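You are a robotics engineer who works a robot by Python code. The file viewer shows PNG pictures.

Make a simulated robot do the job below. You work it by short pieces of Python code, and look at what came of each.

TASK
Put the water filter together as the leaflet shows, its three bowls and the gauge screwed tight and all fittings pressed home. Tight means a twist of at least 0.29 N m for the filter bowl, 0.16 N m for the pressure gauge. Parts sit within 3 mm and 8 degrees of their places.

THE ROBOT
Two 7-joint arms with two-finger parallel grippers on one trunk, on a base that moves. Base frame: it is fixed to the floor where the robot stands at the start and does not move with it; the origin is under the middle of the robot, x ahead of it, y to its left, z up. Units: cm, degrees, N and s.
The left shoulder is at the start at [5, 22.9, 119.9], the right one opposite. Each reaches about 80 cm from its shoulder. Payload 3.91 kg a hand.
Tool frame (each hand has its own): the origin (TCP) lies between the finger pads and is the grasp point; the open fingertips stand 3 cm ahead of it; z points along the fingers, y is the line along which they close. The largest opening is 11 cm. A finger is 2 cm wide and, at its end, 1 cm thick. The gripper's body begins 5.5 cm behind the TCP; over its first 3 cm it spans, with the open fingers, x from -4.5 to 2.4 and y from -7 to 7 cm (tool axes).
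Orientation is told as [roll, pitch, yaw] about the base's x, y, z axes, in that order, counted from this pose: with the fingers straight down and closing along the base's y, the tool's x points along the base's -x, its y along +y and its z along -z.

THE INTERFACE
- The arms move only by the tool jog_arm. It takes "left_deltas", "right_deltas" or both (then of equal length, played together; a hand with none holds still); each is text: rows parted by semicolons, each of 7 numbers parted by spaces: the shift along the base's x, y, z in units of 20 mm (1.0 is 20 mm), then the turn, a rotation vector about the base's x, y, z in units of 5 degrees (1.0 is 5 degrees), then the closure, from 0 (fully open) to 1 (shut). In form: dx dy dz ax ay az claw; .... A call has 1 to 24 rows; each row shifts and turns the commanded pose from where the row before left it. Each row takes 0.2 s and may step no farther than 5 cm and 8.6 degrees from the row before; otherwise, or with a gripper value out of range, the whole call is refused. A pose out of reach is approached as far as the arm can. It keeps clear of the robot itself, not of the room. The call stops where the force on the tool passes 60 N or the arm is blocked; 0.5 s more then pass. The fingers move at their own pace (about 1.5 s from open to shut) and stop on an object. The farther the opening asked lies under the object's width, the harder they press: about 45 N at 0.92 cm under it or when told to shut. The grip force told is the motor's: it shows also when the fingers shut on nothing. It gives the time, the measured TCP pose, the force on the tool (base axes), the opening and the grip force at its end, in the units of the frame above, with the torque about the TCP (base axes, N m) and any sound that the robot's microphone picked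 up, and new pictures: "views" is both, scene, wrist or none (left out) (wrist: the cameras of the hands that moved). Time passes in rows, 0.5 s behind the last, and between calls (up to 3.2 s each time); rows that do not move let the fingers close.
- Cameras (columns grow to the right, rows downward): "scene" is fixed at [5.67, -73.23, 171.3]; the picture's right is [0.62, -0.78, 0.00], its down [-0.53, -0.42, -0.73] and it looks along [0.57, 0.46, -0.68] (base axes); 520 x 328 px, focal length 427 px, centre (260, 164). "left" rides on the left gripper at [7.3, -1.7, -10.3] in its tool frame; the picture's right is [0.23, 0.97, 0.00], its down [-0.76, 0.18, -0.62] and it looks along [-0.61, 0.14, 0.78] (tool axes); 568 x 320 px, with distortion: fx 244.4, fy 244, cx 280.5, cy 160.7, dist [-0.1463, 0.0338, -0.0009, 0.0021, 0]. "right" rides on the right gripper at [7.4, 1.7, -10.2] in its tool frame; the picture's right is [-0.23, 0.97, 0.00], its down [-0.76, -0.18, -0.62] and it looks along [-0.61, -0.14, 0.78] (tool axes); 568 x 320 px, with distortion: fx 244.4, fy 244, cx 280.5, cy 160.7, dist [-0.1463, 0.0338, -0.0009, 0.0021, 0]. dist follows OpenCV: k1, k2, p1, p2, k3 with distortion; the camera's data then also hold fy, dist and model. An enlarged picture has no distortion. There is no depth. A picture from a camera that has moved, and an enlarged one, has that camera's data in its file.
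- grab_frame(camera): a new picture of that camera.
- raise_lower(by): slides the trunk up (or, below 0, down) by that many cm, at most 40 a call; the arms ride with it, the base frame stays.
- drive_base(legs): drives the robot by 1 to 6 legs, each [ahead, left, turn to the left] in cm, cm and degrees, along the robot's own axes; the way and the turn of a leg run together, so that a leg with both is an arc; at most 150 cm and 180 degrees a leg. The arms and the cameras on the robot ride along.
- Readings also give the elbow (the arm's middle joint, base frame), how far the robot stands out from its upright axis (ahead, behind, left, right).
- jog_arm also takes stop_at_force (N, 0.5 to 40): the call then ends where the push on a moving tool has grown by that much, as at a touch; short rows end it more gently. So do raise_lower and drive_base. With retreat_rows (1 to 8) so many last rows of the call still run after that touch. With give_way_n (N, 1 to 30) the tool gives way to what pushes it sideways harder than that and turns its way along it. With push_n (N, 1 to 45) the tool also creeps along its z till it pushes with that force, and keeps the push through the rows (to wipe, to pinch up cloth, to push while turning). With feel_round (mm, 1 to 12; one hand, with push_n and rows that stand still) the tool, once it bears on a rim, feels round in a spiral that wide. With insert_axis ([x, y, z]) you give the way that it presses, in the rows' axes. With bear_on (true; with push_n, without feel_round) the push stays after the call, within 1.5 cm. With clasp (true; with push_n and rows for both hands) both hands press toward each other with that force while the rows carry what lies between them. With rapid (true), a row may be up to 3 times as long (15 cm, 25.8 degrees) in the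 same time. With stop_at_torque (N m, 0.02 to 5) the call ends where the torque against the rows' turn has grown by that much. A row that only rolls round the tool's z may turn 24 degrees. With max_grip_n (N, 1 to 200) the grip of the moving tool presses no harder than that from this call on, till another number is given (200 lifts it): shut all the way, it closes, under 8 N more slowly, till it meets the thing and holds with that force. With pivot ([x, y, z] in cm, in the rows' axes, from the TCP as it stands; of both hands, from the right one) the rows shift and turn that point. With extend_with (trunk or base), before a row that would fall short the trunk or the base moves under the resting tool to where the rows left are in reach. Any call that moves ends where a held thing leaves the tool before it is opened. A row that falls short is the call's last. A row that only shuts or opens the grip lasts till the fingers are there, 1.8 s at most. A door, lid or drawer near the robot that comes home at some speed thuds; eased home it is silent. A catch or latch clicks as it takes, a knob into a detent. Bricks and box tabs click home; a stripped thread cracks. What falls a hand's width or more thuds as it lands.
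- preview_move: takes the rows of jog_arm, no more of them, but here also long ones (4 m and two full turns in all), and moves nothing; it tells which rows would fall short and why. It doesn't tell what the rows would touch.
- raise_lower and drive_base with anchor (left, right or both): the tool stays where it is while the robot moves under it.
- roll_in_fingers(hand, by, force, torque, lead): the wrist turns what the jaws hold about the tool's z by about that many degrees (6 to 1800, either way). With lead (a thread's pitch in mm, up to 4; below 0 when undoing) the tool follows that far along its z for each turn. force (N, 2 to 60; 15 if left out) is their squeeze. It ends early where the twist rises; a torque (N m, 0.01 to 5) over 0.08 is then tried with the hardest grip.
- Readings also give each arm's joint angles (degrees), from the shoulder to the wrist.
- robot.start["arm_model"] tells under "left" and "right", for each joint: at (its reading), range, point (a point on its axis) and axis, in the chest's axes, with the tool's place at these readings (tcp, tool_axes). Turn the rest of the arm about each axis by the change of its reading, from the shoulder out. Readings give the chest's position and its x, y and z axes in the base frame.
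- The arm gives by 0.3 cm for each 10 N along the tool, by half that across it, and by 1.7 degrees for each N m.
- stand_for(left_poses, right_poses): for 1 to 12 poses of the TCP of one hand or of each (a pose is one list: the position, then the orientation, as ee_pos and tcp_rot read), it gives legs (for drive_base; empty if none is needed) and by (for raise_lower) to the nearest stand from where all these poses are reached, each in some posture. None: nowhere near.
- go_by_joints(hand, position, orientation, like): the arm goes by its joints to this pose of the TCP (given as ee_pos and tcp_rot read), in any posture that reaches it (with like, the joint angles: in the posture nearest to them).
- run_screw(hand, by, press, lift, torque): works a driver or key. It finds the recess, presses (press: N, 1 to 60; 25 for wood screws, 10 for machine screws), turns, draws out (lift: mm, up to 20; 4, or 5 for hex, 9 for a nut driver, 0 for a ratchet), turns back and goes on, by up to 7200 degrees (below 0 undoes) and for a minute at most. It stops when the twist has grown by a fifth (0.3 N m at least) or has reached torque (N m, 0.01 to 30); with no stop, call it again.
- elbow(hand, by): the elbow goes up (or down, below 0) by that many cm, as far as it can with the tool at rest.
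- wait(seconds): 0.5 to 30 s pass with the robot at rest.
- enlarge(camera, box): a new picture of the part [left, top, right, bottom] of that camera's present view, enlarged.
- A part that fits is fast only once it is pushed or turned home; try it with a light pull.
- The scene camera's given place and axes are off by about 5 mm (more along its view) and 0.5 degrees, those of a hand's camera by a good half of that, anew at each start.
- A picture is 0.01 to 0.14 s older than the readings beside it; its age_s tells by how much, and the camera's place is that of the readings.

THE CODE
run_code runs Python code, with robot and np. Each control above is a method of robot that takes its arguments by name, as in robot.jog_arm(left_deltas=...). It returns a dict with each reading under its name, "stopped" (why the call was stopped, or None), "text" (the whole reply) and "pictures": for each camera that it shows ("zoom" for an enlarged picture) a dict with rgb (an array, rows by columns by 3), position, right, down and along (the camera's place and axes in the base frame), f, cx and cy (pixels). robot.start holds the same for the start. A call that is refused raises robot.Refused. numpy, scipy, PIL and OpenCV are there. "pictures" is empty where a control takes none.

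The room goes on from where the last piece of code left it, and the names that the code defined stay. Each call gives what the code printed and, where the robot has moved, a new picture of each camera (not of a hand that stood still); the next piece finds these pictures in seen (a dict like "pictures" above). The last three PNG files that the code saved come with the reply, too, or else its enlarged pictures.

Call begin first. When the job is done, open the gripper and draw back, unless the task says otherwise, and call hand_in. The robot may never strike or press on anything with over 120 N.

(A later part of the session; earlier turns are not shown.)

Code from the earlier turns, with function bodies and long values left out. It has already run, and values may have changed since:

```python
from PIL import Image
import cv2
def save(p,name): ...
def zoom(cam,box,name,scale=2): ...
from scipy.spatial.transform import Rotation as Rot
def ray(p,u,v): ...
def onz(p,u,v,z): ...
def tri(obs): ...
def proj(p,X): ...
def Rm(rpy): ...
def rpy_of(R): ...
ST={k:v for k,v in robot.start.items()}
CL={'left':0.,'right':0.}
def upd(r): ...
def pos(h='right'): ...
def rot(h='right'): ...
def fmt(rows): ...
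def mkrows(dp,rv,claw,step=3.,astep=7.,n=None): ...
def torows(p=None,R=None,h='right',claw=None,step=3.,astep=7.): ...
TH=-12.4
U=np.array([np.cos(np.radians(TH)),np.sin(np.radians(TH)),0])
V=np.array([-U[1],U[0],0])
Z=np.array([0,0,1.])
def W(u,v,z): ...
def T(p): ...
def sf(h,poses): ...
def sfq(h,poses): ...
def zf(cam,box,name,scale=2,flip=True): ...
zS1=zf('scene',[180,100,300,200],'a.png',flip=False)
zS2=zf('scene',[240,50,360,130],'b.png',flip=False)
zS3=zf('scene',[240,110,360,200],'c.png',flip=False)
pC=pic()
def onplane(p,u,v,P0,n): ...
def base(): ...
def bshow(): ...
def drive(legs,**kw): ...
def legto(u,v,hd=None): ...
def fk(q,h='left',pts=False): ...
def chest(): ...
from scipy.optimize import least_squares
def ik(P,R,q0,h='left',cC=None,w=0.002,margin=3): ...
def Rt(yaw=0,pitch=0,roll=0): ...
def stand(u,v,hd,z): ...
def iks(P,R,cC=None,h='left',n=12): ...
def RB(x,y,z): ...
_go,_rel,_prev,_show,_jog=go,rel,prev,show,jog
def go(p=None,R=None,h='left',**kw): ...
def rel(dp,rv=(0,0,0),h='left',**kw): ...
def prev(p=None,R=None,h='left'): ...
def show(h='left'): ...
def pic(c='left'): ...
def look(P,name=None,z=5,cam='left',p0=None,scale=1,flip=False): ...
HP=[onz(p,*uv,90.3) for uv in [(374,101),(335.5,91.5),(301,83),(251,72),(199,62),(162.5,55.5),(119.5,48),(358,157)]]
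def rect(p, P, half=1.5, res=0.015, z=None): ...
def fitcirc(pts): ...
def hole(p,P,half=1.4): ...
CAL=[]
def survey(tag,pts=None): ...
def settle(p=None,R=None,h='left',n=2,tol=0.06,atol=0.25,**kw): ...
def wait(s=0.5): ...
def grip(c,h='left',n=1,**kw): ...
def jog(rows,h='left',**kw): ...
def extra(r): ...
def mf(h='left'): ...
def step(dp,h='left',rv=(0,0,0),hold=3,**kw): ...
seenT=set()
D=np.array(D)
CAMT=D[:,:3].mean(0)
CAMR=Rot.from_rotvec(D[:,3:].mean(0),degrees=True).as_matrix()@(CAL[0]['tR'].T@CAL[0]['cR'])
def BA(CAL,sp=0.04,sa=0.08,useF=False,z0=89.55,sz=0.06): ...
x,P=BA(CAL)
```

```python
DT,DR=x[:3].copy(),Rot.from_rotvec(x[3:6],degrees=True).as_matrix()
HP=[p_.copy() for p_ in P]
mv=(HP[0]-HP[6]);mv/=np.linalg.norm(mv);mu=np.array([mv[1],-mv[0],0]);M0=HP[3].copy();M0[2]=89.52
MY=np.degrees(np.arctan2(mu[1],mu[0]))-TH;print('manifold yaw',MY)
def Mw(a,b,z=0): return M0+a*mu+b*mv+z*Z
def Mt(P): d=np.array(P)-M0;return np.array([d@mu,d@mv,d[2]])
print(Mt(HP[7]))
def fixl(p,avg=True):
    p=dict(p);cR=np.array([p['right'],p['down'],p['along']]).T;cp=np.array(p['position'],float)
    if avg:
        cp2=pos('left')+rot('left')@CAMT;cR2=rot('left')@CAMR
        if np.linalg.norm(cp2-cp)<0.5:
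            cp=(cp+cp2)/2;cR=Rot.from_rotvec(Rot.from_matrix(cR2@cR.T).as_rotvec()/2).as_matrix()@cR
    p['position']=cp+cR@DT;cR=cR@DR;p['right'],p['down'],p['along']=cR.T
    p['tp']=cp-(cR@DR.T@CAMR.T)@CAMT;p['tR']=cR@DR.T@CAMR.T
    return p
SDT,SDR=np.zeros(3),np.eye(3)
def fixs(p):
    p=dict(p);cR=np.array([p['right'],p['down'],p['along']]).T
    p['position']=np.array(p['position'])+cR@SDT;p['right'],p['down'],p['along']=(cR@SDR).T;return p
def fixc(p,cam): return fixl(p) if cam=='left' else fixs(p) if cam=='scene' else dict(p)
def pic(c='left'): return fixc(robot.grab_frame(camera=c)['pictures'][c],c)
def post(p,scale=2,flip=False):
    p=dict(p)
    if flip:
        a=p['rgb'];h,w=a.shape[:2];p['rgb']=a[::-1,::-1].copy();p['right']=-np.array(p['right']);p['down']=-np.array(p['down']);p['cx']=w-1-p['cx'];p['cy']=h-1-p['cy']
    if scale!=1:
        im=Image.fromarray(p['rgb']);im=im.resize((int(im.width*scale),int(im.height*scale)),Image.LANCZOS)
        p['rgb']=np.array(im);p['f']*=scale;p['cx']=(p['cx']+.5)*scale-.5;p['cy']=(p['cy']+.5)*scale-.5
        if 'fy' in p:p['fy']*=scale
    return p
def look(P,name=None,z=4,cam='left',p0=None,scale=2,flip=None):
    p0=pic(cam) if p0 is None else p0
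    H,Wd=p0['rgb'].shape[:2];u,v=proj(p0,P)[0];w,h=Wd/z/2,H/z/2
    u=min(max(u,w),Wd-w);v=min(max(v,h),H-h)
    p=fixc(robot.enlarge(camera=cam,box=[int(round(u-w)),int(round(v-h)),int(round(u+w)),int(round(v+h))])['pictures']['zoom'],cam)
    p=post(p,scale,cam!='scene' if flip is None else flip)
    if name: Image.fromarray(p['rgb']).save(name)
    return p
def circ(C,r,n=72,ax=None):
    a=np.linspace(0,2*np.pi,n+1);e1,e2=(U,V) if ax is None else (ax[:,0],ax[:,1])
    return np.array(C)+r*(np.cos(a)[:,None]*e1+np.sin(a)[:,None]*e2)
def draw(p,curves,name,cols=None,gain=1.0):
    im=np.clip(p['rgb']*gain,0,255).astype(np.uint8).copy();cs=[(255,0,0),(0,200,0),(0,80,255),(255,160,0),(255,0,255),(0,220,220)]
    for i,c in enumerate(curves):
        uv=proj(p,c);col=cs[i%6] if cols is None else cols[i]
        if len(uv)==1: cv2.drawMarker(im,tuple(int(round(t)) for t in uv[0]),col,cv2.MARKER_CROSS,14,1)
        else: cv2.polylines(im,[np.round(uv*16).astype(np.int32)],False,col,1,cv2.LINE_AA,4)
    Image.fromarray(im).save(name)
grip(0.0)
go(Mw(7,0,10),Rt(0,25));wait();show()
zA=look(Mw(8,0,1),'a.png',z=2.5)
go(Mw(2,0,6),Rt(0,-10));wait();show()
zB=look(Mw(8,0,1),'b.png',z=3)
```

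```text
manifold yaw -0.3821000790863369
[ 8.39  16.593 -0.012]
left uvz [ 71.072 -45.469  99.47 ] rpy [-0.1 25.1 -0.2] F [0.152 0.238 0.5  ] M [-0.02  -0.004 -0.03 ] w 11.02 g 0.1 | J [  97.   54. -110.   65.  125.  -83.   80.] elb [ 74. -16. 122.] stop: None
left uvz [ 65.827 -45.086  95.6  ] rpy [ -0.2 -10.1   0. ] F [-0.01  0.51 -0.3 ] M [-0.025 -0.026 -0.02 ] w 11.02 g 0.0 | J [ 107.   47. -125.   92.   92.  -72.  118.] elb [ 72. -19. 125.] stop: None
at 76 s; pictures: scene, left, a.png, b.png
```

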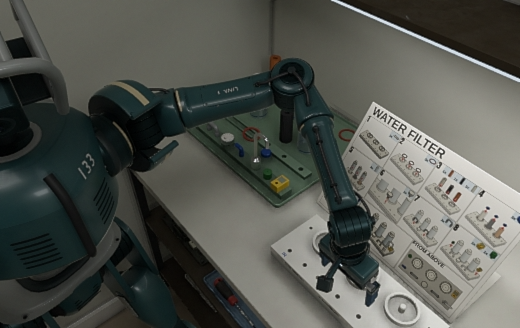

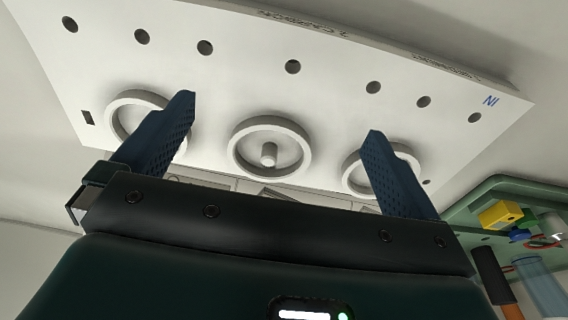

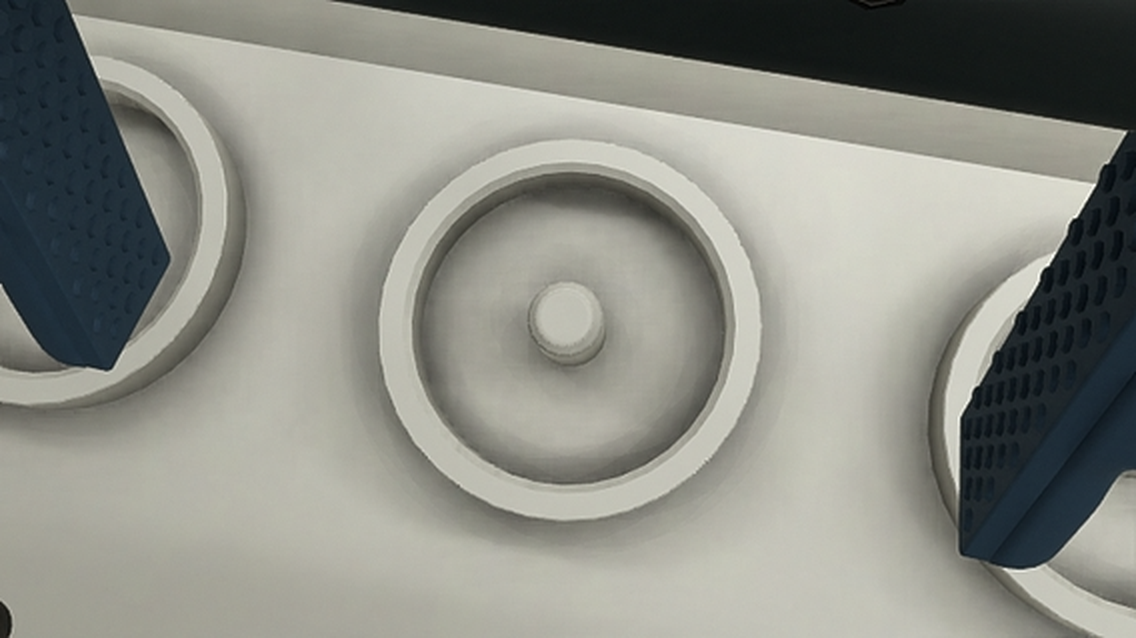

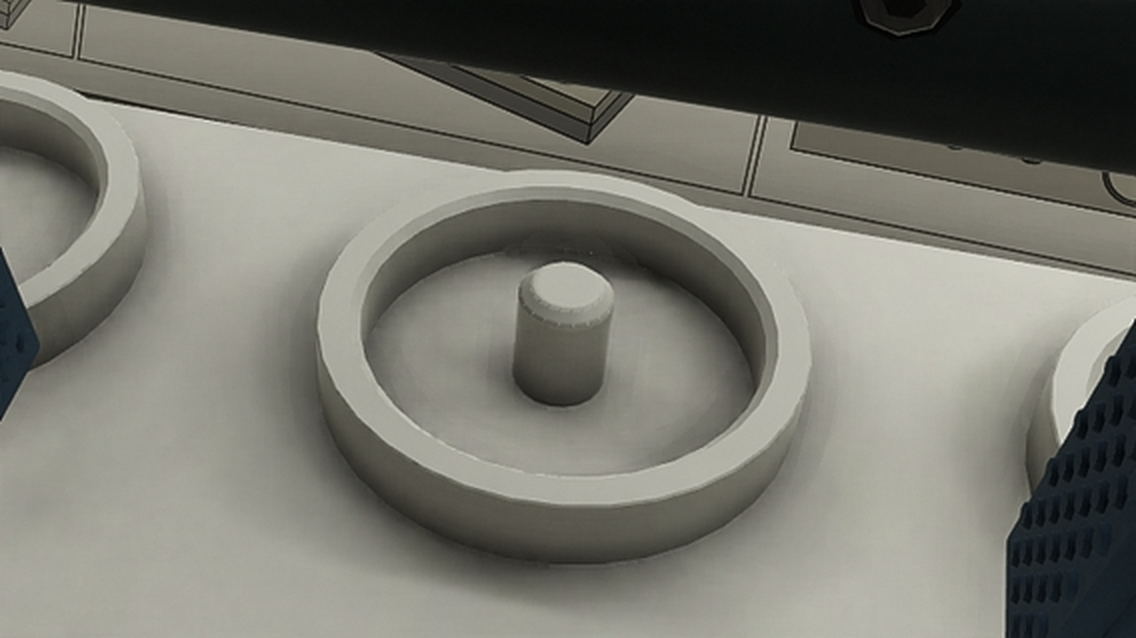

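```python
def fit3(views,z0,r0=None):
    # views: list of (pic,[(u,v),...]) on one horizontal circle
    P0=np.mean([onz(views[0][0],*uv,z0) for uv in views[0][1]],0)
    def f(x):
        return np.array([np.linalg.norm(onz(p,*uv,x[2])[:2]-x[:2])-x[3] for p,l in views for uv in l]+([] if r0 is None else [(x[3]-r0)*10]))
    s=least_squares(f,np.r_[P0,r0 or 1.]);return s.x[:3],s.x[3],np.abs(s.fun).max()
C,r_,e=fit3([(zA,[(379,325),(570,139),(762,330),(570,520),(436,464),(706,464)]),(zB,[(317,330),(570,170),(811,350),(560,506),(410,461),(720,470)])],91)
print('rim outer',Mt(C),r_,e)
C,r_,e=fit3([(zA,[(412,325),(572,173),(724,330),(570,483)]),(zB,[(365,320),(570,199),(767,345),(560,474)])],91)
print('rim inner',Mt(C),r_,e)
X,e=tri([(zA,565,317),(zB,567,286)]);print('spigot top',Mt(X),e)
print('spigot r',np.linalg.norm(onz(zB,517,295,X[2]-.15)-onz(zB,614,301,X[2]-.15))/2)
print('floor front of spigot',Mt(onz(zB,558,406,89.52)),'outer wall base',Mt(onz(zB,556,563,89.52)),'inner wall base',Mt(onz(zB,570,245,89.52)))
S=Mw(7.4,0,0)
draw(zB,[circ(S+[0,0,1.2],3.45),circ(S,3.45),circ(S+[0,0,1.05],2.85),circ(S,2.85),circ(S+[0,0,1.8],.66),circ(S,.66)],'a.png')
```

```text
rim outer [ 7.755 -0.097  1.287] 3.550956207696283 0.11056323413759239
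rim inner [ 7.748 -0.103  1.169] 2.9170784326214103 0.01154625342932647
spigot top [ 7.758 -0.093  1.843] [0.03, 0.03]
spigot r 0.691164847753574
floor front of spigot [ 7.185 -0.181  0.   ] outer wall base [ 4.351 -0.7    0.   ] inner wall base [10.905  0.331  0.   ]
at 76 s; pictures: a.png
```

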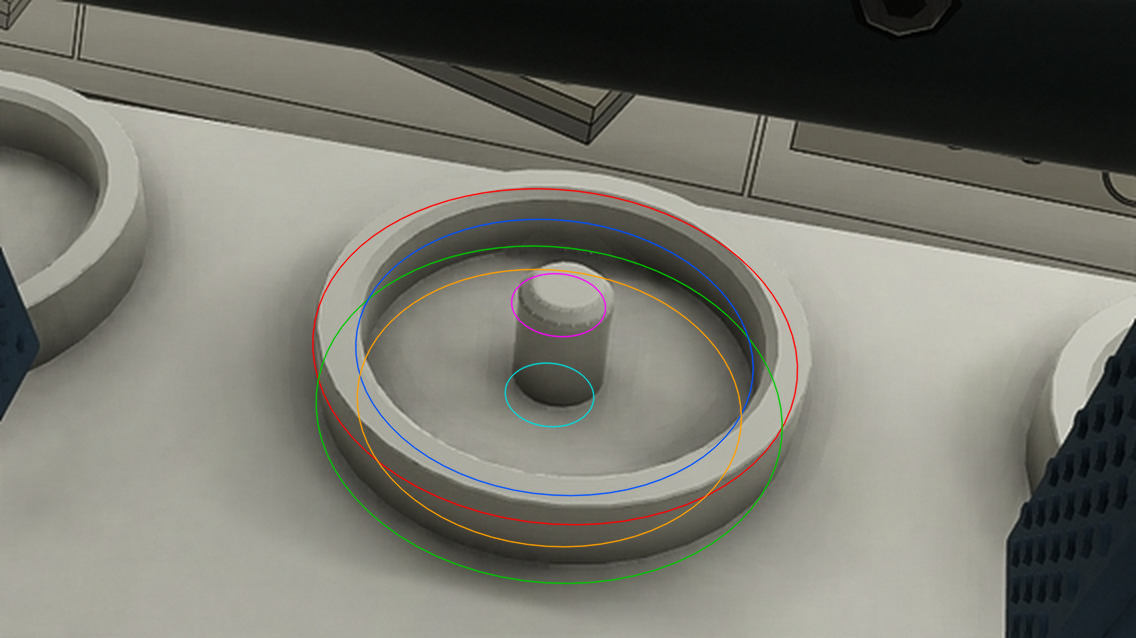

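```python
SK=[Mw(7.78,10-0.03),Mw(7.78,-0.03),Mw(7.78,-10-0.03)]
go(W(66,-42,112),Rt(0));show()
prev(W(76,-12,112),Rt(0))
go(W(76,-12,112),Rt(0));show()
prev(W(78,8,111),Rt(0))
```

```text
left uvz [ 66.087 -42.029 111.84 ] rpy [ 0.4  0.  -0.1] F [-0.338 -0.791 -0.7  ] M [0.02  0.004 0.   ] w 11.02 g 0.0 | J [ 123.   55. -116.   93.  108.  -91.  109.] elb [ 74. -13. 130.] stop: None
every row is in reach
left uvz [ 75.753 -11.809 111.99 ] rpy [-0.3  0.1  0.4] F [ 0.736 -0.555 -0.3  ] M [ 0.012 -0.008  0.02 ] w 11.02 g 0.0 | J [ 103.  115.  -75.  122.  100. -115.   84.] elb [ 71.  15. 118.] stop: None
every row is in reach
at 80 s; pictures: scene, left
```

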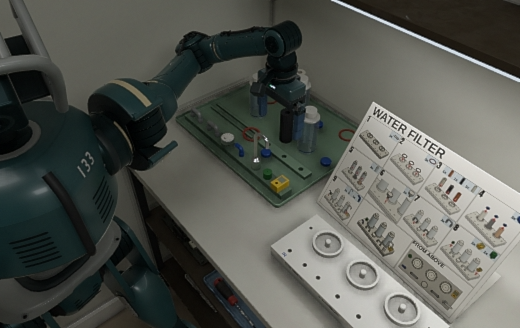

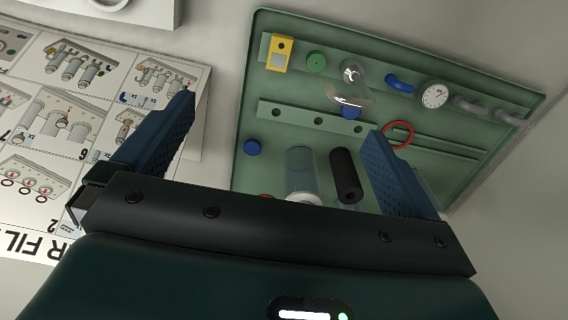

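```python
wc=pos('left')-19*rot('left')[:,2]
zs=look(wc-[0,0,8],None,z=2.2,cam='scene')
ax=np.array([zs['right'],zs['down']]).T
draw(zs,[circ(wc,5,ax=ax),circ(wc,7,ax=ax),[wc],[pos('left')],circ(W(*T(ST['left_elbow'])),6.4,ax=ax)],'a.png',gain=1.6)
t1a=look(W(93,-2,98),'b.png',z=3)
t1b=look(W(80,0,90),'c.png',z=2.3)
print(T(onz(pC,50,235,87)),T(onz(pC,57,233,87)),T(onz(pC,36,290,87)))
```

```text
[ 77.097 -84.999  87.   ] [ 76.069 -82.009  87.   ] [ 97.504 -96.     87.   ]
at 80 s; pictures: a.png, b.png, c.png
```

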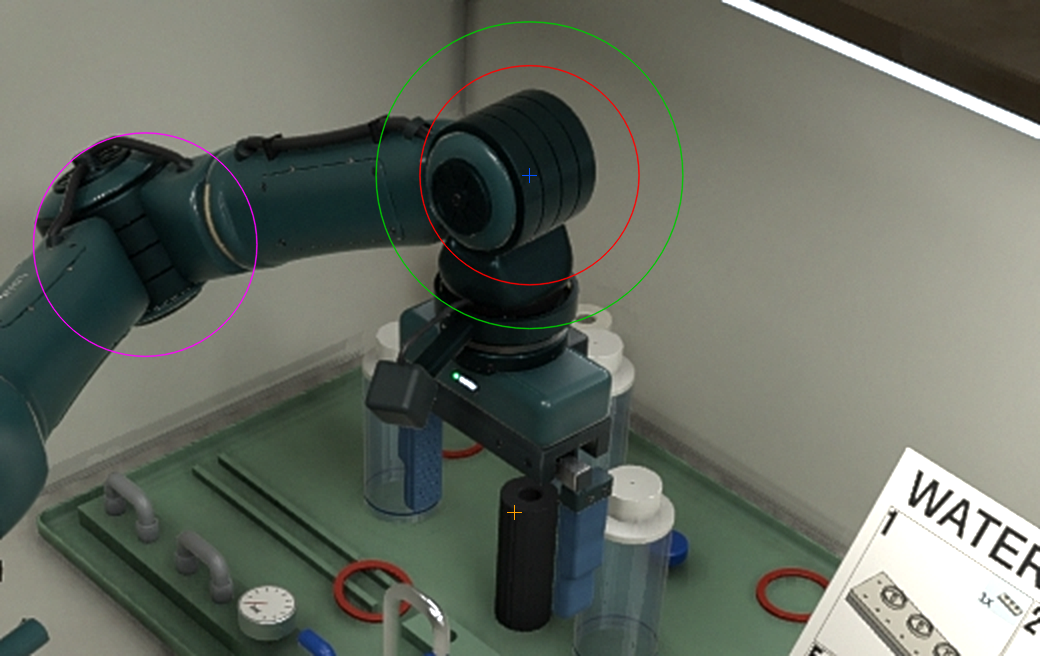

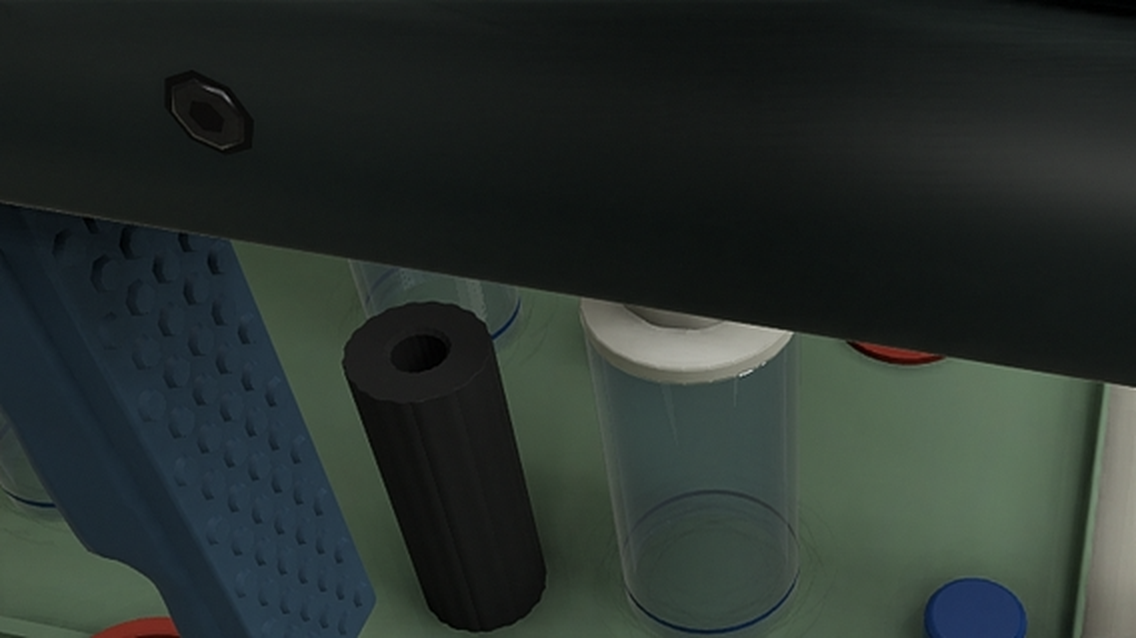

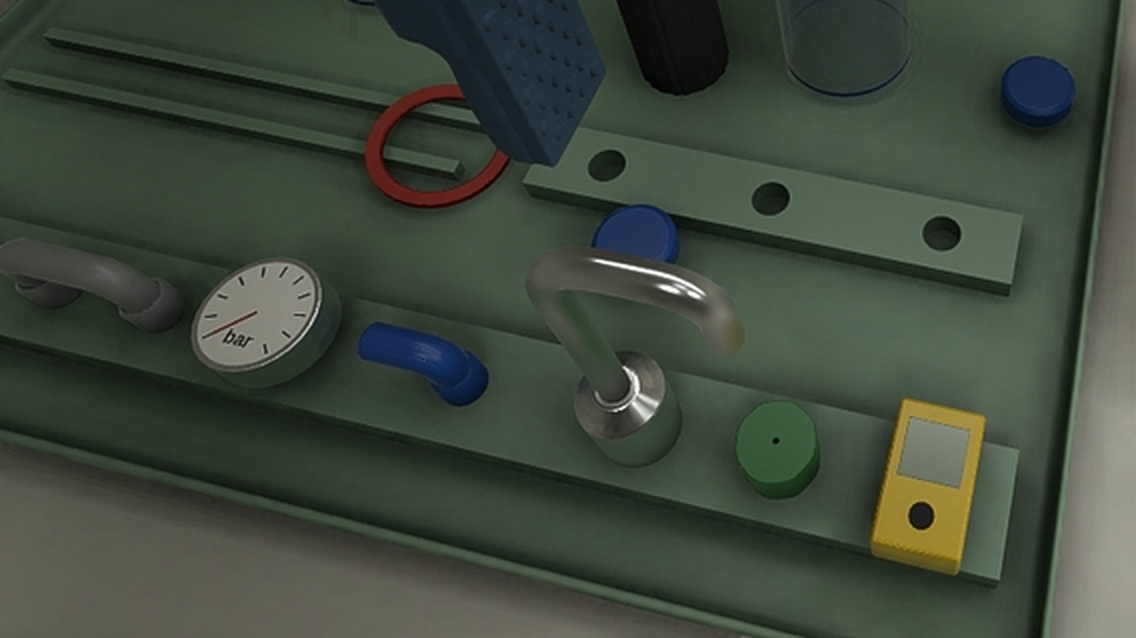

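```python
def elb(): return T(ST['left_elbow'])
def check():
    e=elb();w=T(pos('left')-19*rot('left')[:,2]);bad=[]
    if e[1]>26: bad.append('elbow near wall')
    if e[2]<106: bad.append('elbow low')
    for s in np.linspace(0,1,11):
        q=e+(w-e)*s
        if q[0]>85.5 and q[2]>127.5: bad.append('near shelf');break
    return bad
def sgo(P=None,R=None,seg=5.,aseg=20.,v=2.,claw=None,quiet=False,**kw):
    P0,Rr=pos('left'),rot('left');dp=np.zeros(3) if P is None else np.array(P)-P0
    rv=np.zeros(3) if R is None else Rot.from_matrix(R@Rr.T).as_rotvec(degrees=True)
    n=max(1,int(np.ceil(np.linalg.norm(dp)/seg)),int(np.ceil(np.linalg.norm(rv)/aseg)))
    cl=CL['left'] if claw is None else claw
    rows=mkrows(dp/n,rv/n,cl,v,6.)
    t=robot.preview_move(left_deltas=fmt([list(np.array(rows[0][:6])*len(rows))+[cl]]*n))['text'] if n<=24 else ''
    if 'every row' not in t: print('PREVIEW:',t); raise RuntimeError('unreachable')
    for i in range(n):
        r=jog(rows,**kw)
        if r['stopped']: show(); raise RuntimeError('stopped')
        b=check()
        if b: show(); raise RuntimeError(str(b))
    if not quiet: show()
    return r
sgo(W(88,-6,107.5),Rt(0))
t2a=look(W(94,-1,99),'a.png',z=2.3)
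t2b=look(W(88,0,90),'b.png',z=2.3)
```

```text
left uvz [ 88.102  -5.991 107.51 ] rpy [0.1 0.2 0. ] F [-0.281  0.348  0.4  ] M [ 0.005  0.022 -0.01 ] w 11.02 g 0.0 | J [ 81. 120. -75.  99.  96. -97.  54.] elb [ 69.  17. 123.] stop: None
at 83 s; pictures: scene, left, a.png, b.png
```

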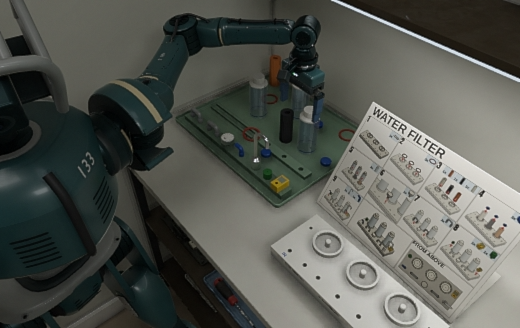

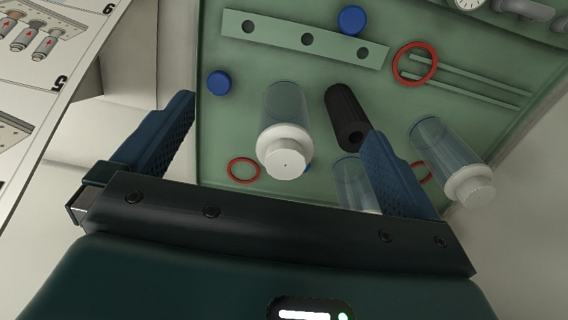

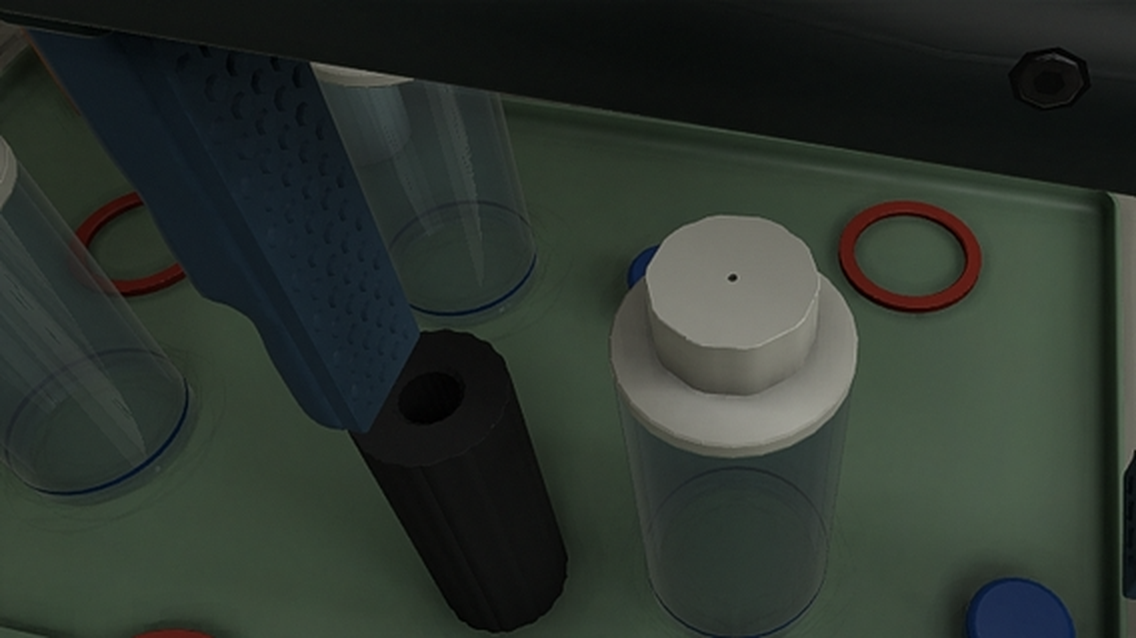

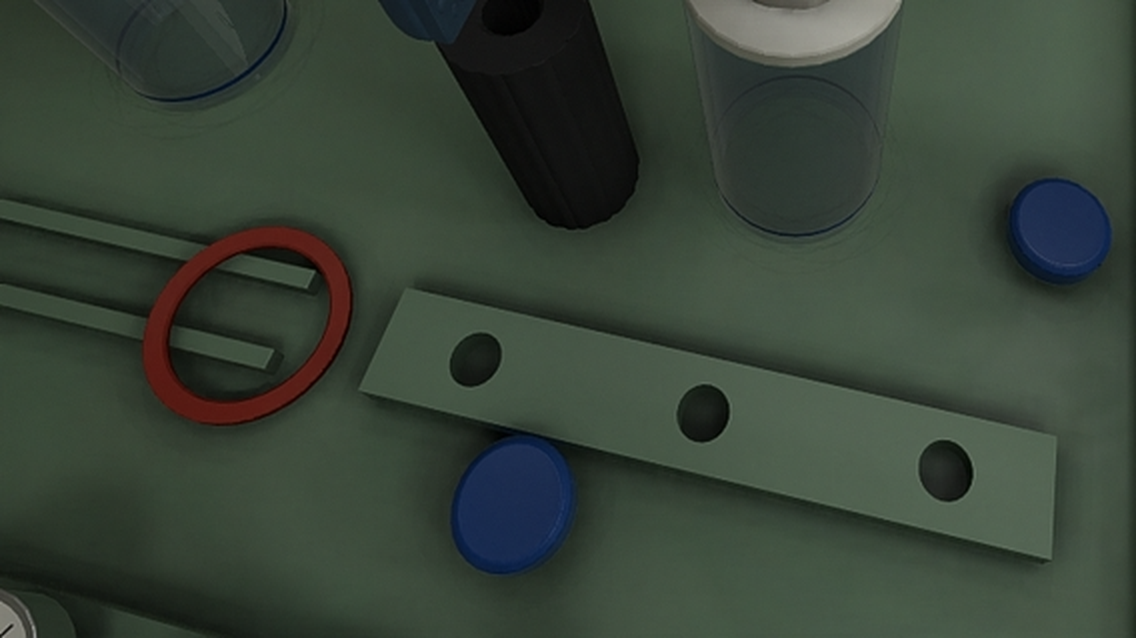

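```python
L={'h1':[(t1b,607,165),(t2b,475.5,359)],'h2':[(t1b,770.5,198.5),(t2b,703,413)],'h3':[(t1b,942,233),(t2b,945.5,470.5)],
'sFR':[(t1b,1010,283),(t2b,1051,558)],'sBR':[(t1b,1022,215),(t2b,1056,436)],'black':[(t1a,420,350),(t2a,432,397)]}
for k,o in L.items():
    X,e=tri(o);print(k,T(X),e)
# scene observations of manifold holes
raw=robot.grab_frame(camera='scene')['pictures']['scene'];SO=[]
for i in [0,1,2,3,4,7]:
    z=look(HP[i],None,z=6,cam='scene',scale=1);h_=hole(z,HP[i],half=2.2)
    if h_ is not None: print(i,T(h_[0]),T(HP[i]),h_[1],h_[2]);SO.append((HP[i],z,*proj(z,h_[0])[0]))
zS4=look(W(92,0,93),'a.png',z=4,cam='scene')
pA2=look(W(91.5,17,102),'b.png',z=4)
```

```text
h1 [85.754  3.352 87.582] [0.04, 0.04]
h2 [85.851 -3.62  87.501] [0.04, 0.04]
h3 [ 85.941 -10.634  87.484] [0.04, 0.04]
sFR [ 84.512 -13.615  87.476] [0.01, 0.01]
sBR [ 87.487 -13.582  87.418] [0.02, 0.02]
black [92.178  2.539 97.098] [0.02, 0.02]
0 [ 63.395 -29.245  89.508] [ 63.937 -30.083  89.508] 0.5192328349368948 0.0019052490042194559
1 [ 63.408 -34.252  89.508] [ 63.904 -35.084  89.508] 0.5194046808922929 0.0018096556903518524
2 [ 63.42  -38.456  89.508] [ 63.876 -39.283  89.508] 0.5195170905036349 0.0017389140497951483
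3 [ 63.436 -44.25   89.508] [ 63.837 -45.083  89.508] 0.5197139101910193 0.0008802874706975716
4 [ 63.456 -50.041  89.508] [ 63.798 -50.877  89.508] 0.5198146123932642 0.001901710691142422
7 [ 71.782 -27.576  89.508] [ 72.337 -28.546  89.508] 0.42023186623704734 0.0023013367607589985
at 83 s; pictures: a.png, b.png
```

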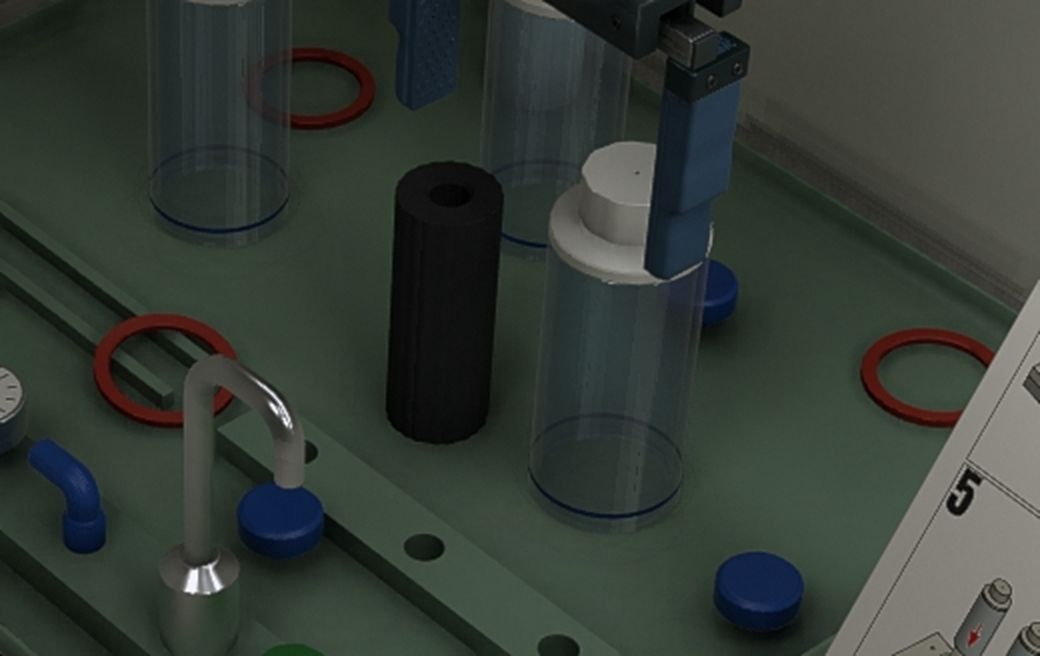

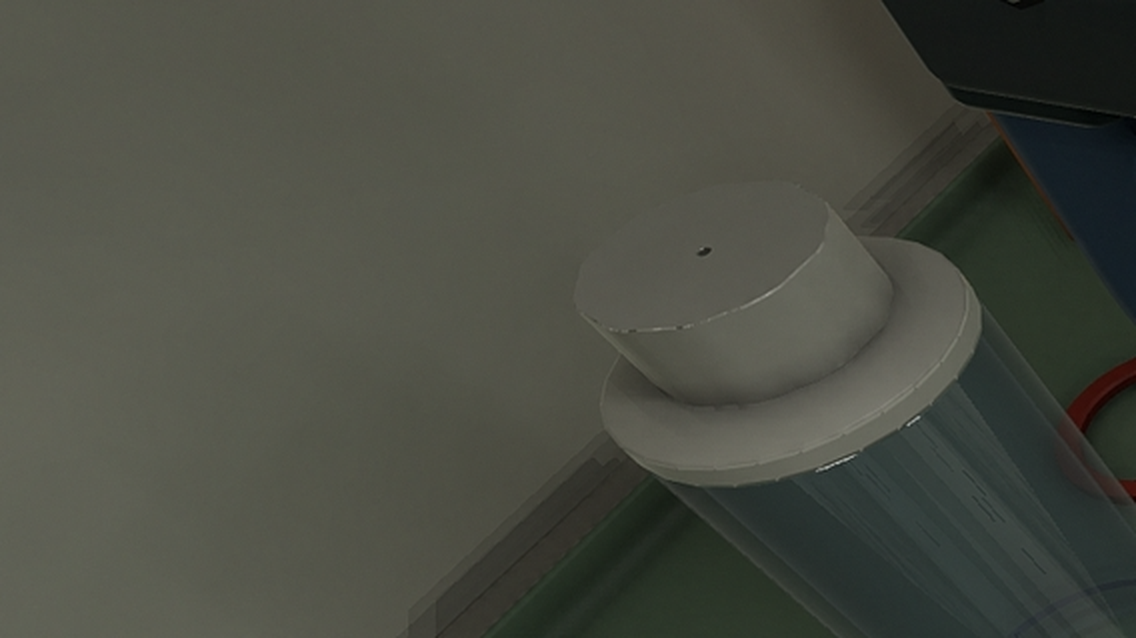

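```python
J={'h2':(L['h2'],[(zS4,424,546.5)]),'h3':(L['h3'],[(zS3,525,430.5)]),'sFR':(L['sFR'],[(zS3,552,487)]),'sBR':(L['sBR'],[(zS3,607,456)]),'black':(L['black'],[(zS4,452,194.5)]),
'bowlC':([(t2a,732.5,277.5)],[(zS2,606,489)]),'bowlA':([(pA2,704,251.5)],[(zS2,178,214)]),'green':([(t1b,776,440.5)],[(zS1,702,470)]),'button':([(t1b,921,515.5)],[(zS1,760.5,545)])}
def applyS(p,x):
    p=dict(p);cR=np.array([p['right'],p['down'],p['along']]).T
    p['position']=np.array(p['position'])+cR@x[:3];p['right'],p['down'],p['along']=(cR@Rot.from_rotvec(x[3:6],degrees=True).as_matrix()).T;return p
def rayres(p,u,v,X):
    o,d=ray(p,u,v);return np.cross(d,X-o)
keys=list(J)
def f(x):
    res=[]
    for X,p,u,v in SO: res+=list(rayres(applyS(p,x),u,v,X)/0.04)
    for i,k in enumerate(keys):
        X=x[6+3*i:9+3*i]
        for p,u,v in J[k][0]: res+=list(rayres(p,u,v,X)/0.1)
        for p,u,v in J[k][1]: res+=list(rayres(applyS(p,x),u,v,X)/0.05)
    return np.r_[res,x[:3]/0.7,x[3:6]/0.7]
s=least_squares(f,np.r_[np.zeros(6),np.ravel([tri(J[k][0]+J[k][1])[0] for k in keys])]);xs=s.x[:6];print(xs,2*s.cost)
for i,k in enumerate(keys): print(k,T(s.x[6+3*i:9+3*i]))
SDT,SDR=xs[:3].copy(),Rot.from_rotvec(xs[3:6],degrees=True).as_matrix()
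zS1,zS2,zS3,zS4=[fixs(p) for p in (zS1,zS2,zS3,zS4)]
zb=s.x[6+3*keys.index('bowlC')+2];zc=s.x[6+3*keys.index('black')+2]
print('bowlB',T(onz(zS2,538.5,229,zb)),'orange',T(onz(zS2,319,65.5,zc)),'white',T(onz(zS2,518.5,184,zc)))
C,r_,e=fit3([(t2a,[(839,252),(909,201),(981,258),(912,305)]),(zS4,[(861,370),(928,328),(930,420),(880,406)])],87);print('ring3',T(C),r_,e)
C,r_,e=fit3([(t2b,[(143,355),(272,227),(346,290),(220,424),(180,265)]),(zS4,[(94,366),(162,313),(165,420)])],87);print('ring2',T(C),r_,e)
print('ring1',T(onz(zS2,272,399,86.8)))
print('knob r',np.linalg.norm(onz(t2a,646,280,zb)-onz(t2a,820,283,zb))/2)
sc=pic('scene');print('leaf top',T(onz(sc,373,102,112)),'corner',T(onz(sc,273,66,86)))
```

```text
[ 0.751 -0.134 -0.075 -0.198  0.173  0.328] 12.699802640836396
h2 [85.809 -3.659 87.685]
h3 [ 85.905 -10.634  87.641]
sFR [ 84.484 -13.603  87.724]
sBR [ 87.469 -13.578  87.506]
black [92.339  2.63  96.895]
bowlC [ 94.457  -4.363 100.778]
bowlA [ 94.416  18.623 100.674]
green [76.452 -7.331 90.006]
button [ 75.325 -12.323  90.223]
bowlB [104.053   9.065 100.778] orange [110.291  28.681  96.895] white [110.273  16.41   96.895]
ring3 [108.448  -8.164  86.831] 2.845503106253395 0.20240234775376686
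ring2 [85.363 10.793 87.36 ] 3.017225708304408 0.286092251321981
ring1 [102.468  22.329  86.8  ]
knob r 1.880569782683944
leaf top [ 96.656 -22.264 112.   ] corner [118.439  39.133  86.   ]
at 83 s; pictures: none, as the robot has not moved
```

```python
def cw(w): return float(np.clip(1-w/11.,0,1))
ZB=100.75
PC=W(94.46,-4.36,ZB)
sgo(PC+[0,0,4.5],Rt(0),claw=cw(6.5));wait()
z=look(PC,None,z=3);draw(z,[[PC],circ(PC,1.88),[np.r_[z['tp'][:2],ZB]]],'a.png',gain=1.3);print(T(z['tp']))
```

```text
left uvz [ 94.35   -4.372 105.23 ] rpy [-0.2 -0.3 -0.3] F [-0.346  0.641 -1.   ] M [-0.012  0.008  0.01 ] w 7.38 g 0.0 | J [ 80. 115. -78.  83.  94. -93.  43.] elb [ 71.  14. 122.] stop: None
[ 94.35   -4.457 105.225]
at 86 s; pictures: scene, left, a.png
```

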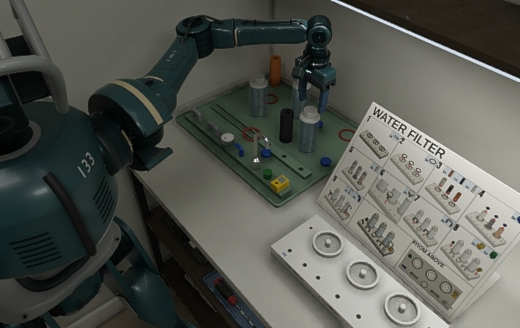

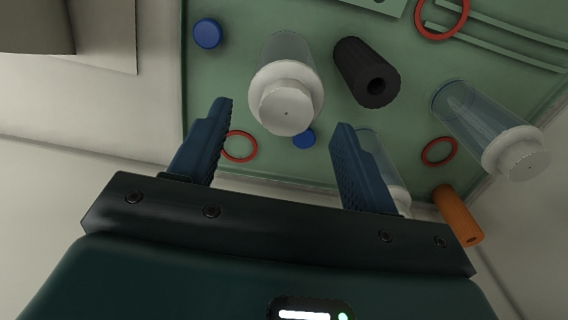

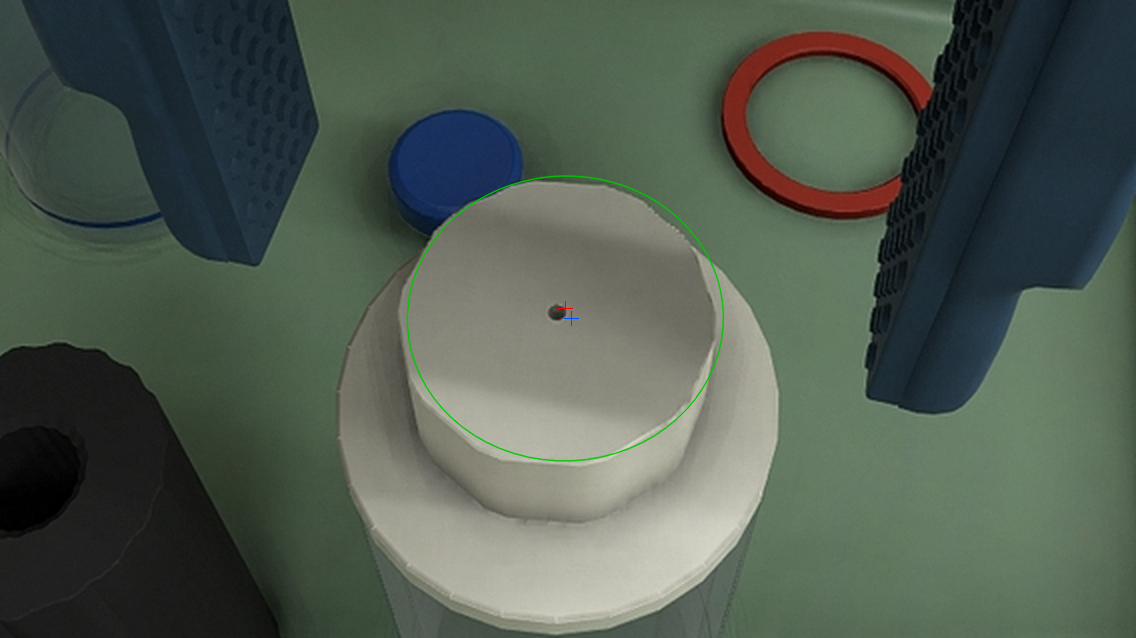

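```python
PC=onz(z,557,312,ZB);print(T(PC),'knob base z',T(onplane(z,565,520,PC-1.83*U,U)))
print('ring3',T(onz(z,835,118,86.8)),'capB',T(onz(z,456,162,88.5)),'black',T(onz(z,22,480,96.9)))
d=PC+[0,0,1.45]-z['tp']
rel(d,step=1.0,stop_at_force=6);show()
grip(1.0,n=2,max_grip_n=25);show()
rel([0,0,5],step=1.0);show()
```

```text
[ 94.385  -4.278 100.75 ] knob base z [92.555 -4.793 99.114]
ring3 [108.443  -8.172  86.8  ] capB [103.927   0.482  88.5  ] black [92.241  2.805 96.9  ]
left uvz [ 94.487  -4.25  102.24 ] rpy [-0.3 -0.3 -0.3] F [ 0.   0.  -0.3] M [ 0.012 -0.008 -0.05 ] w 6.52 g 0.2 | J [ 80. 115. -83.  82.  95. -88.  43.] elb [ 71.  15. 122.] stop: None
left uvz [ 94.487  -4.25  102.24 ] rpy [-0.3 -0.3 -0.3] F [-0.49  -1.029  0.2  ] M [0.02  0.004 0.02 ] w 3.63 g 21.9 | J [ 80. 115. -83.  82.  95. -88.  43.] elb [ 71.  15. 122.] stop: None
left uvz [ 94.457  -4.113 107.15 ] rpy [-0.3 -0.3 -0.3] F [ 0.15  -0.684 -2.2  ] M [-0.034  0.013  0.   ] w 3.63 g 21.7 | J [ 78. 115. -73.  81.  94. -96.  42.] elb [ 71.  14. 123.] stop: None
at 91 s; pictures: scene, left
```

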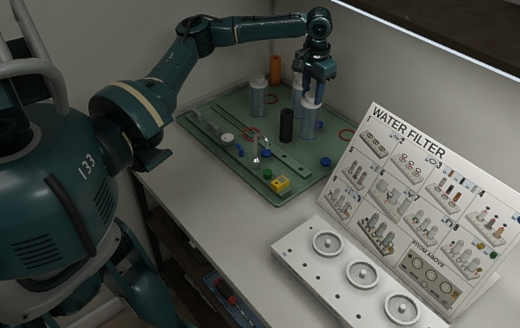

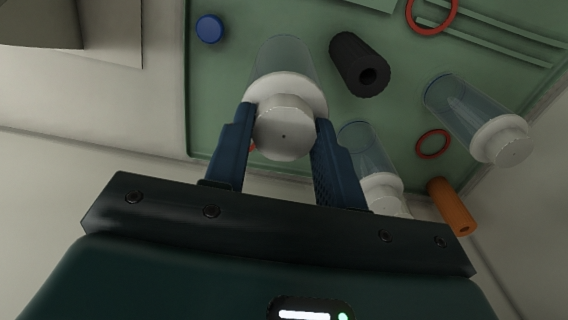

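```python
sgo(W(85,-13,107.2));sgo(W(73,-16,111));sgo(W(63,-36,111))
drive([legto(20.5,-31)]);show()
z=look(W(66,-74,86),'a.png',z=1.3)
```

```text
left uvz [ 84.874 -13.059 107.21 ] rpy [-0.2 -0.3 -0.3] F [-0.4    0.424 -0.3  ] M [ 0.002 -0.01   0.   ] w 3.63 g 21.5 | J [ 78. 113. -70. 104.  96. -97.  68.] elb [ 72.  14. 122.] stop: None
left uvz [ 73.086 -16.163 111.19 ] rpy [-0.2 -0.4 -0.2] F [-0.391 -0.086 -1.4  ] M [-0.025 -0.026  0.01 ] w 3.63 g 21.9 | J [  81.  110.  -61.  125.  104. -105.   92.] elb [ 72.  13. 122.] stop: None
left uvz [ 62.971 -36.008 110.84 ] rpy [-0.2 -0.3 -0.1] F [ 0.412 -0.012 -1.4  ] M [-0.017 -0.014 -0.03 ] w 3.63 g 21.4 | J [  84.   64.  -64.  110.   95. -110.  122.] elb [ 76. -11. 119.] stop: None
base [ 13.16 -34.8  -87.5 ] uv [ 20.326 -31.162] hd -75.1 chest [ 20.229 -31.143 119.91 ] out [46.9, 29.5, 57.0, 58.4] trunk [-41.9, 8.4]
left uvz [ 60.748 -62.688 110.96 ] rpy [-0.3 -0.3  0. ] F [ 0.043 -0.195 -0.5  ] M [-0.008 -0.012  0.01 ] w 3.63 g 21.9 | J [  84.   64.  -64.  111.   95. -110.  122.] elb [ 74. -37. 119.] stop: None
at 104 s; pictures: scene, right, left, a.png
```

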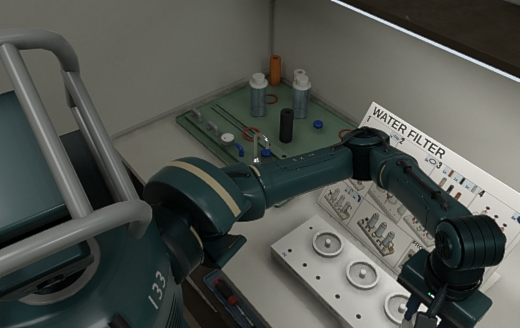

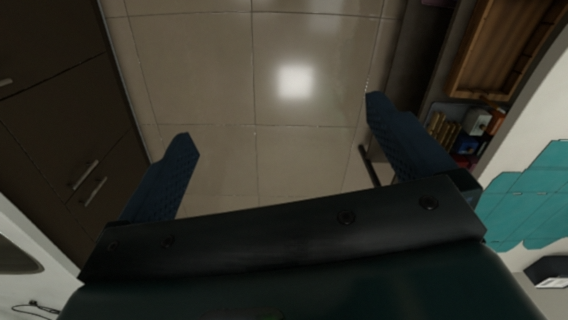

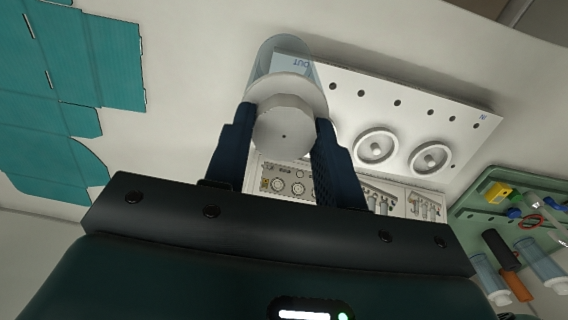

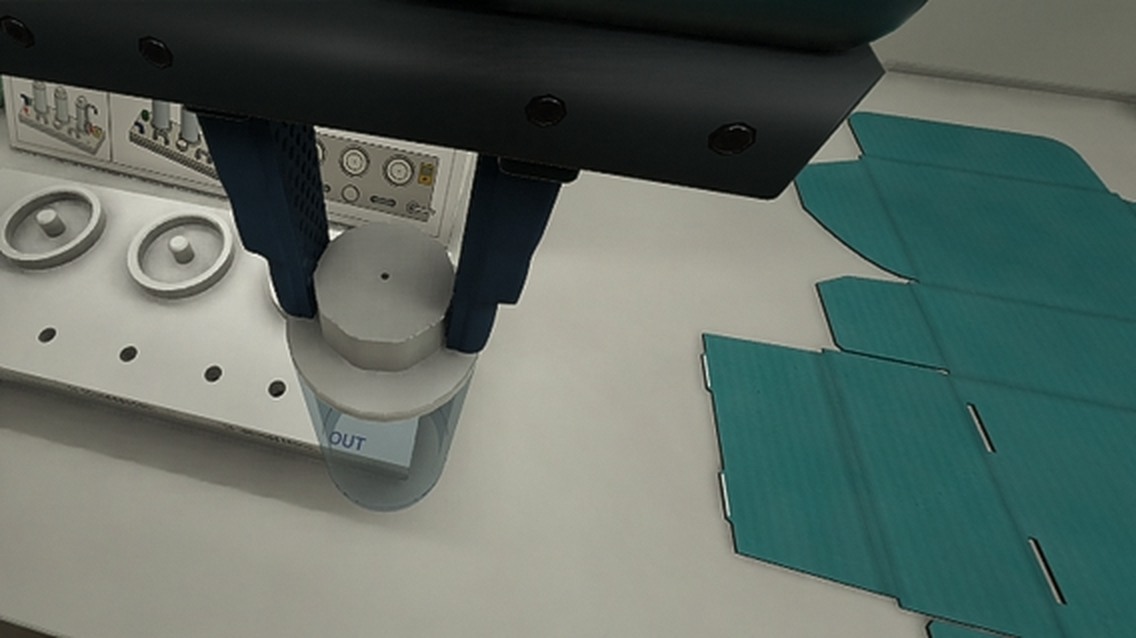

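```python
print('card',T(onz(z,703,335,86)),T(onz(z,736,552,86)),'man corner',T(onz(z,410,467,89.5)))
def holechk(idx):
    p0=pic();o=[]
    for i in idx:
        zz=look(HP[i],None,z=5,p0=p0,scale=1);h_=hole(zz,HP[i])
        if h_ is not None: o.append(h_[0]-HP[i]);print(i,T(h_[0]-HP[i]),round(h_[1],3))
    return np.mean(o,0) if o else None
holechk([3,4,5])
sgo(W(72,-73.5,111));sgo(W(76,-73.5,103.2),Rt(0))
r=rel([0,0,-2.5],n=20,stop_at_force=3);show()
Image.new('RGB',(8,8)).save('a.png')
```

```text
card [ 75.797 -83.263  86.   ] [ 61.789 -83.166  86.   ] man corner [ 61.256 -64.076  89.5  ]
3 [ 0.132 -0.054  0.   ] 0.527
4 [ 0.141 -0.072  0.   ] 0.527
5 [ 0.146 -0.085  0.   ] 0.527
left uvz [ 72.    -73.627 111.09 ] rpy [-0.2 -0.3 -0.1] F [ 0.641  0.346 -0.7  ] M [ 0.022 -0.005  0.01 ] w 3.63 g 21.4 | J [  89.   50.  -69.   68.   81. -109.   92.] elb [ 71. -45. 121.] stop: None
left uvz [ 76.022 -73.387 103.07 ] rpy [-0.3 -0.3 -0.1] F [-0.67   1.184 -0.6  ] M [ 0.024 -0.015 -0.02 ] w 3.62 g 26.6 | J [ 82.  52. -72.  64.  80. -98.  85.] elb [ 72. -44. 118.] stop: None
  >> stopped in row 14 (left hand): the force on the tool changed by as much as was asked; the commanded pose now lies on the row's line, as far along as the tool got
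STOPPED: stopped in row 14 (left hand): the force on the tool changed by as much as was asked; the commanded pose now lies on the row's line, as far along as the tool got
left uvz [ 75.937 -73.416 101.78 ] rpy [-0.1  0.  -0.3] F [-0.066 -0.629  0.1  ] M [-0.066 -0.025 -0.01 ] w 3.62 g 26.7 | J [ 81.  52. -72.  64.  80. -97.  85.] elb [ 71. -44. 118.] stop: stopped in row 14 (left hand): the force on the tool changed by as much as was asked; the commanded pose now lies on the row's line, as far along as the tool got
at 114 s; pictures: scene, left, a.png
```

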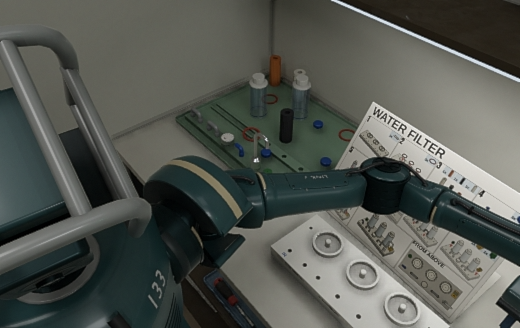

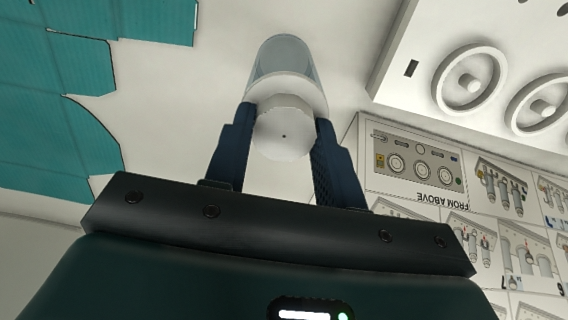

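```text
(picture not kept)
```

```python
def check():
    e=elb();w=T(pos('left')-19*rot('left')[:,2]);bad=[]
    if e[1]>28: bad.append('elbow near wall')
    if e[2]<106: bad.append('elbow low')
    for s in np.linspace(0,1,11):
        q=e+(w-e)*s
        if q[0]>86.5 and q[2]>127.5: bad.append('near shelf');break
    return bad
STG=[pos('left').copy()]
grip(cw(6.0),n=2);rel([0,0,6],step=1.5);show()
z=look(np.r_[STG[0][:2],100.3],'a.png',z=2)
sgo(W(66,-64,110))
drive([legto(22,-10)]);show()
sgo(W(80,-16,110));sgo(W(88,-2,107));sgo(W(94.4,18.6,105.3),Rt(0));wait()
PA=W(94.42,18.62,ZB)
z=look(PA,None,z=3);draw(z,[[PA],circ(PA,1.88),[np.r_[z['tp'][:2],ZB]]],'b.png',gain=1.3)
```

```text
left uvz [ 76.088 -73.219 107.74 ] rpy [-0.1  0.  -0.3] F [ 0.066  0.629 -0.3  ] M [-0.012  0.008 -0.01 ] w 6.03 g 0.1 | J [  86.   51.  -70.   62.   80. -104.   84.] elb [ 71. -44. 119.] stop: None
left uvz [ 66.086 -63.726 110.02 ] rpy [-0.2 -0.1 -0.2] F [-0.467 -0.205 -0.3  ] M [0.   0.   0.02] w 6.03 g 0.0 | J [  85.   67.  -67.  102.   92. -108.  110.] elb [ 74. -36. 120.] stop: None
base [ 19.29 -14.73 -87.6 ] uv [ 22.003 -10.244] hd -75.19999999999999 chest [ 22.099 -10.356 119.75 ] out [49.4, 29.5, 57.3, 58.4] trunk [-41.9, 8.4]
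left uvz [ 67.766 -43.145 109.96 ] rpy [-0.1  0.  -0.4] F [0.098 0.021 0.2  ] M [-0.002  0.01   0.02 ] w 6.03 g 0.1 | J [  85.   67.  -67.  102.   92. -108.  110.] elb [ 76. -15. 119.] stop: None
left uvz [ 80.066 -15.826 109.97 ] rpy [-0.1  0.1 -0.3] F [ 0.432 -1.031 -0.7  ] M [ 0.043 -0.011  0.02 ] w 6.03 g 0.0 | J [  79.  121.  -66.  114.  102. -101.   70.] elb [ 69.  11. 123.] stop: None
left uvz [ 87.991  -2.319 106.94 ] rpy [-0.1  0.1 -0.3] F [ 0.098  0.021 -0.1  ] M [-0.001 -0.041  0.05 ] w 6.03 g 0.0 | J [ 81. 133. -78.  97.  97. -94.  40.] elb [ 64.  15. 123.] stop: None
left uvz [ 94.275  18.834 105.22 ] rpy [ 0.1 -0.2  0.2] F [-0.324  0.543  0.   ] M [-0.017 -0.014  0.02 ] w 6.03 g 0.0 | J [ 83. 131. -85.  53.  94. -93.  -3.] elb [ 64.  15. 123.] stop: None
at 138 s; pictures: scene, right, left, a.png, b.png
```

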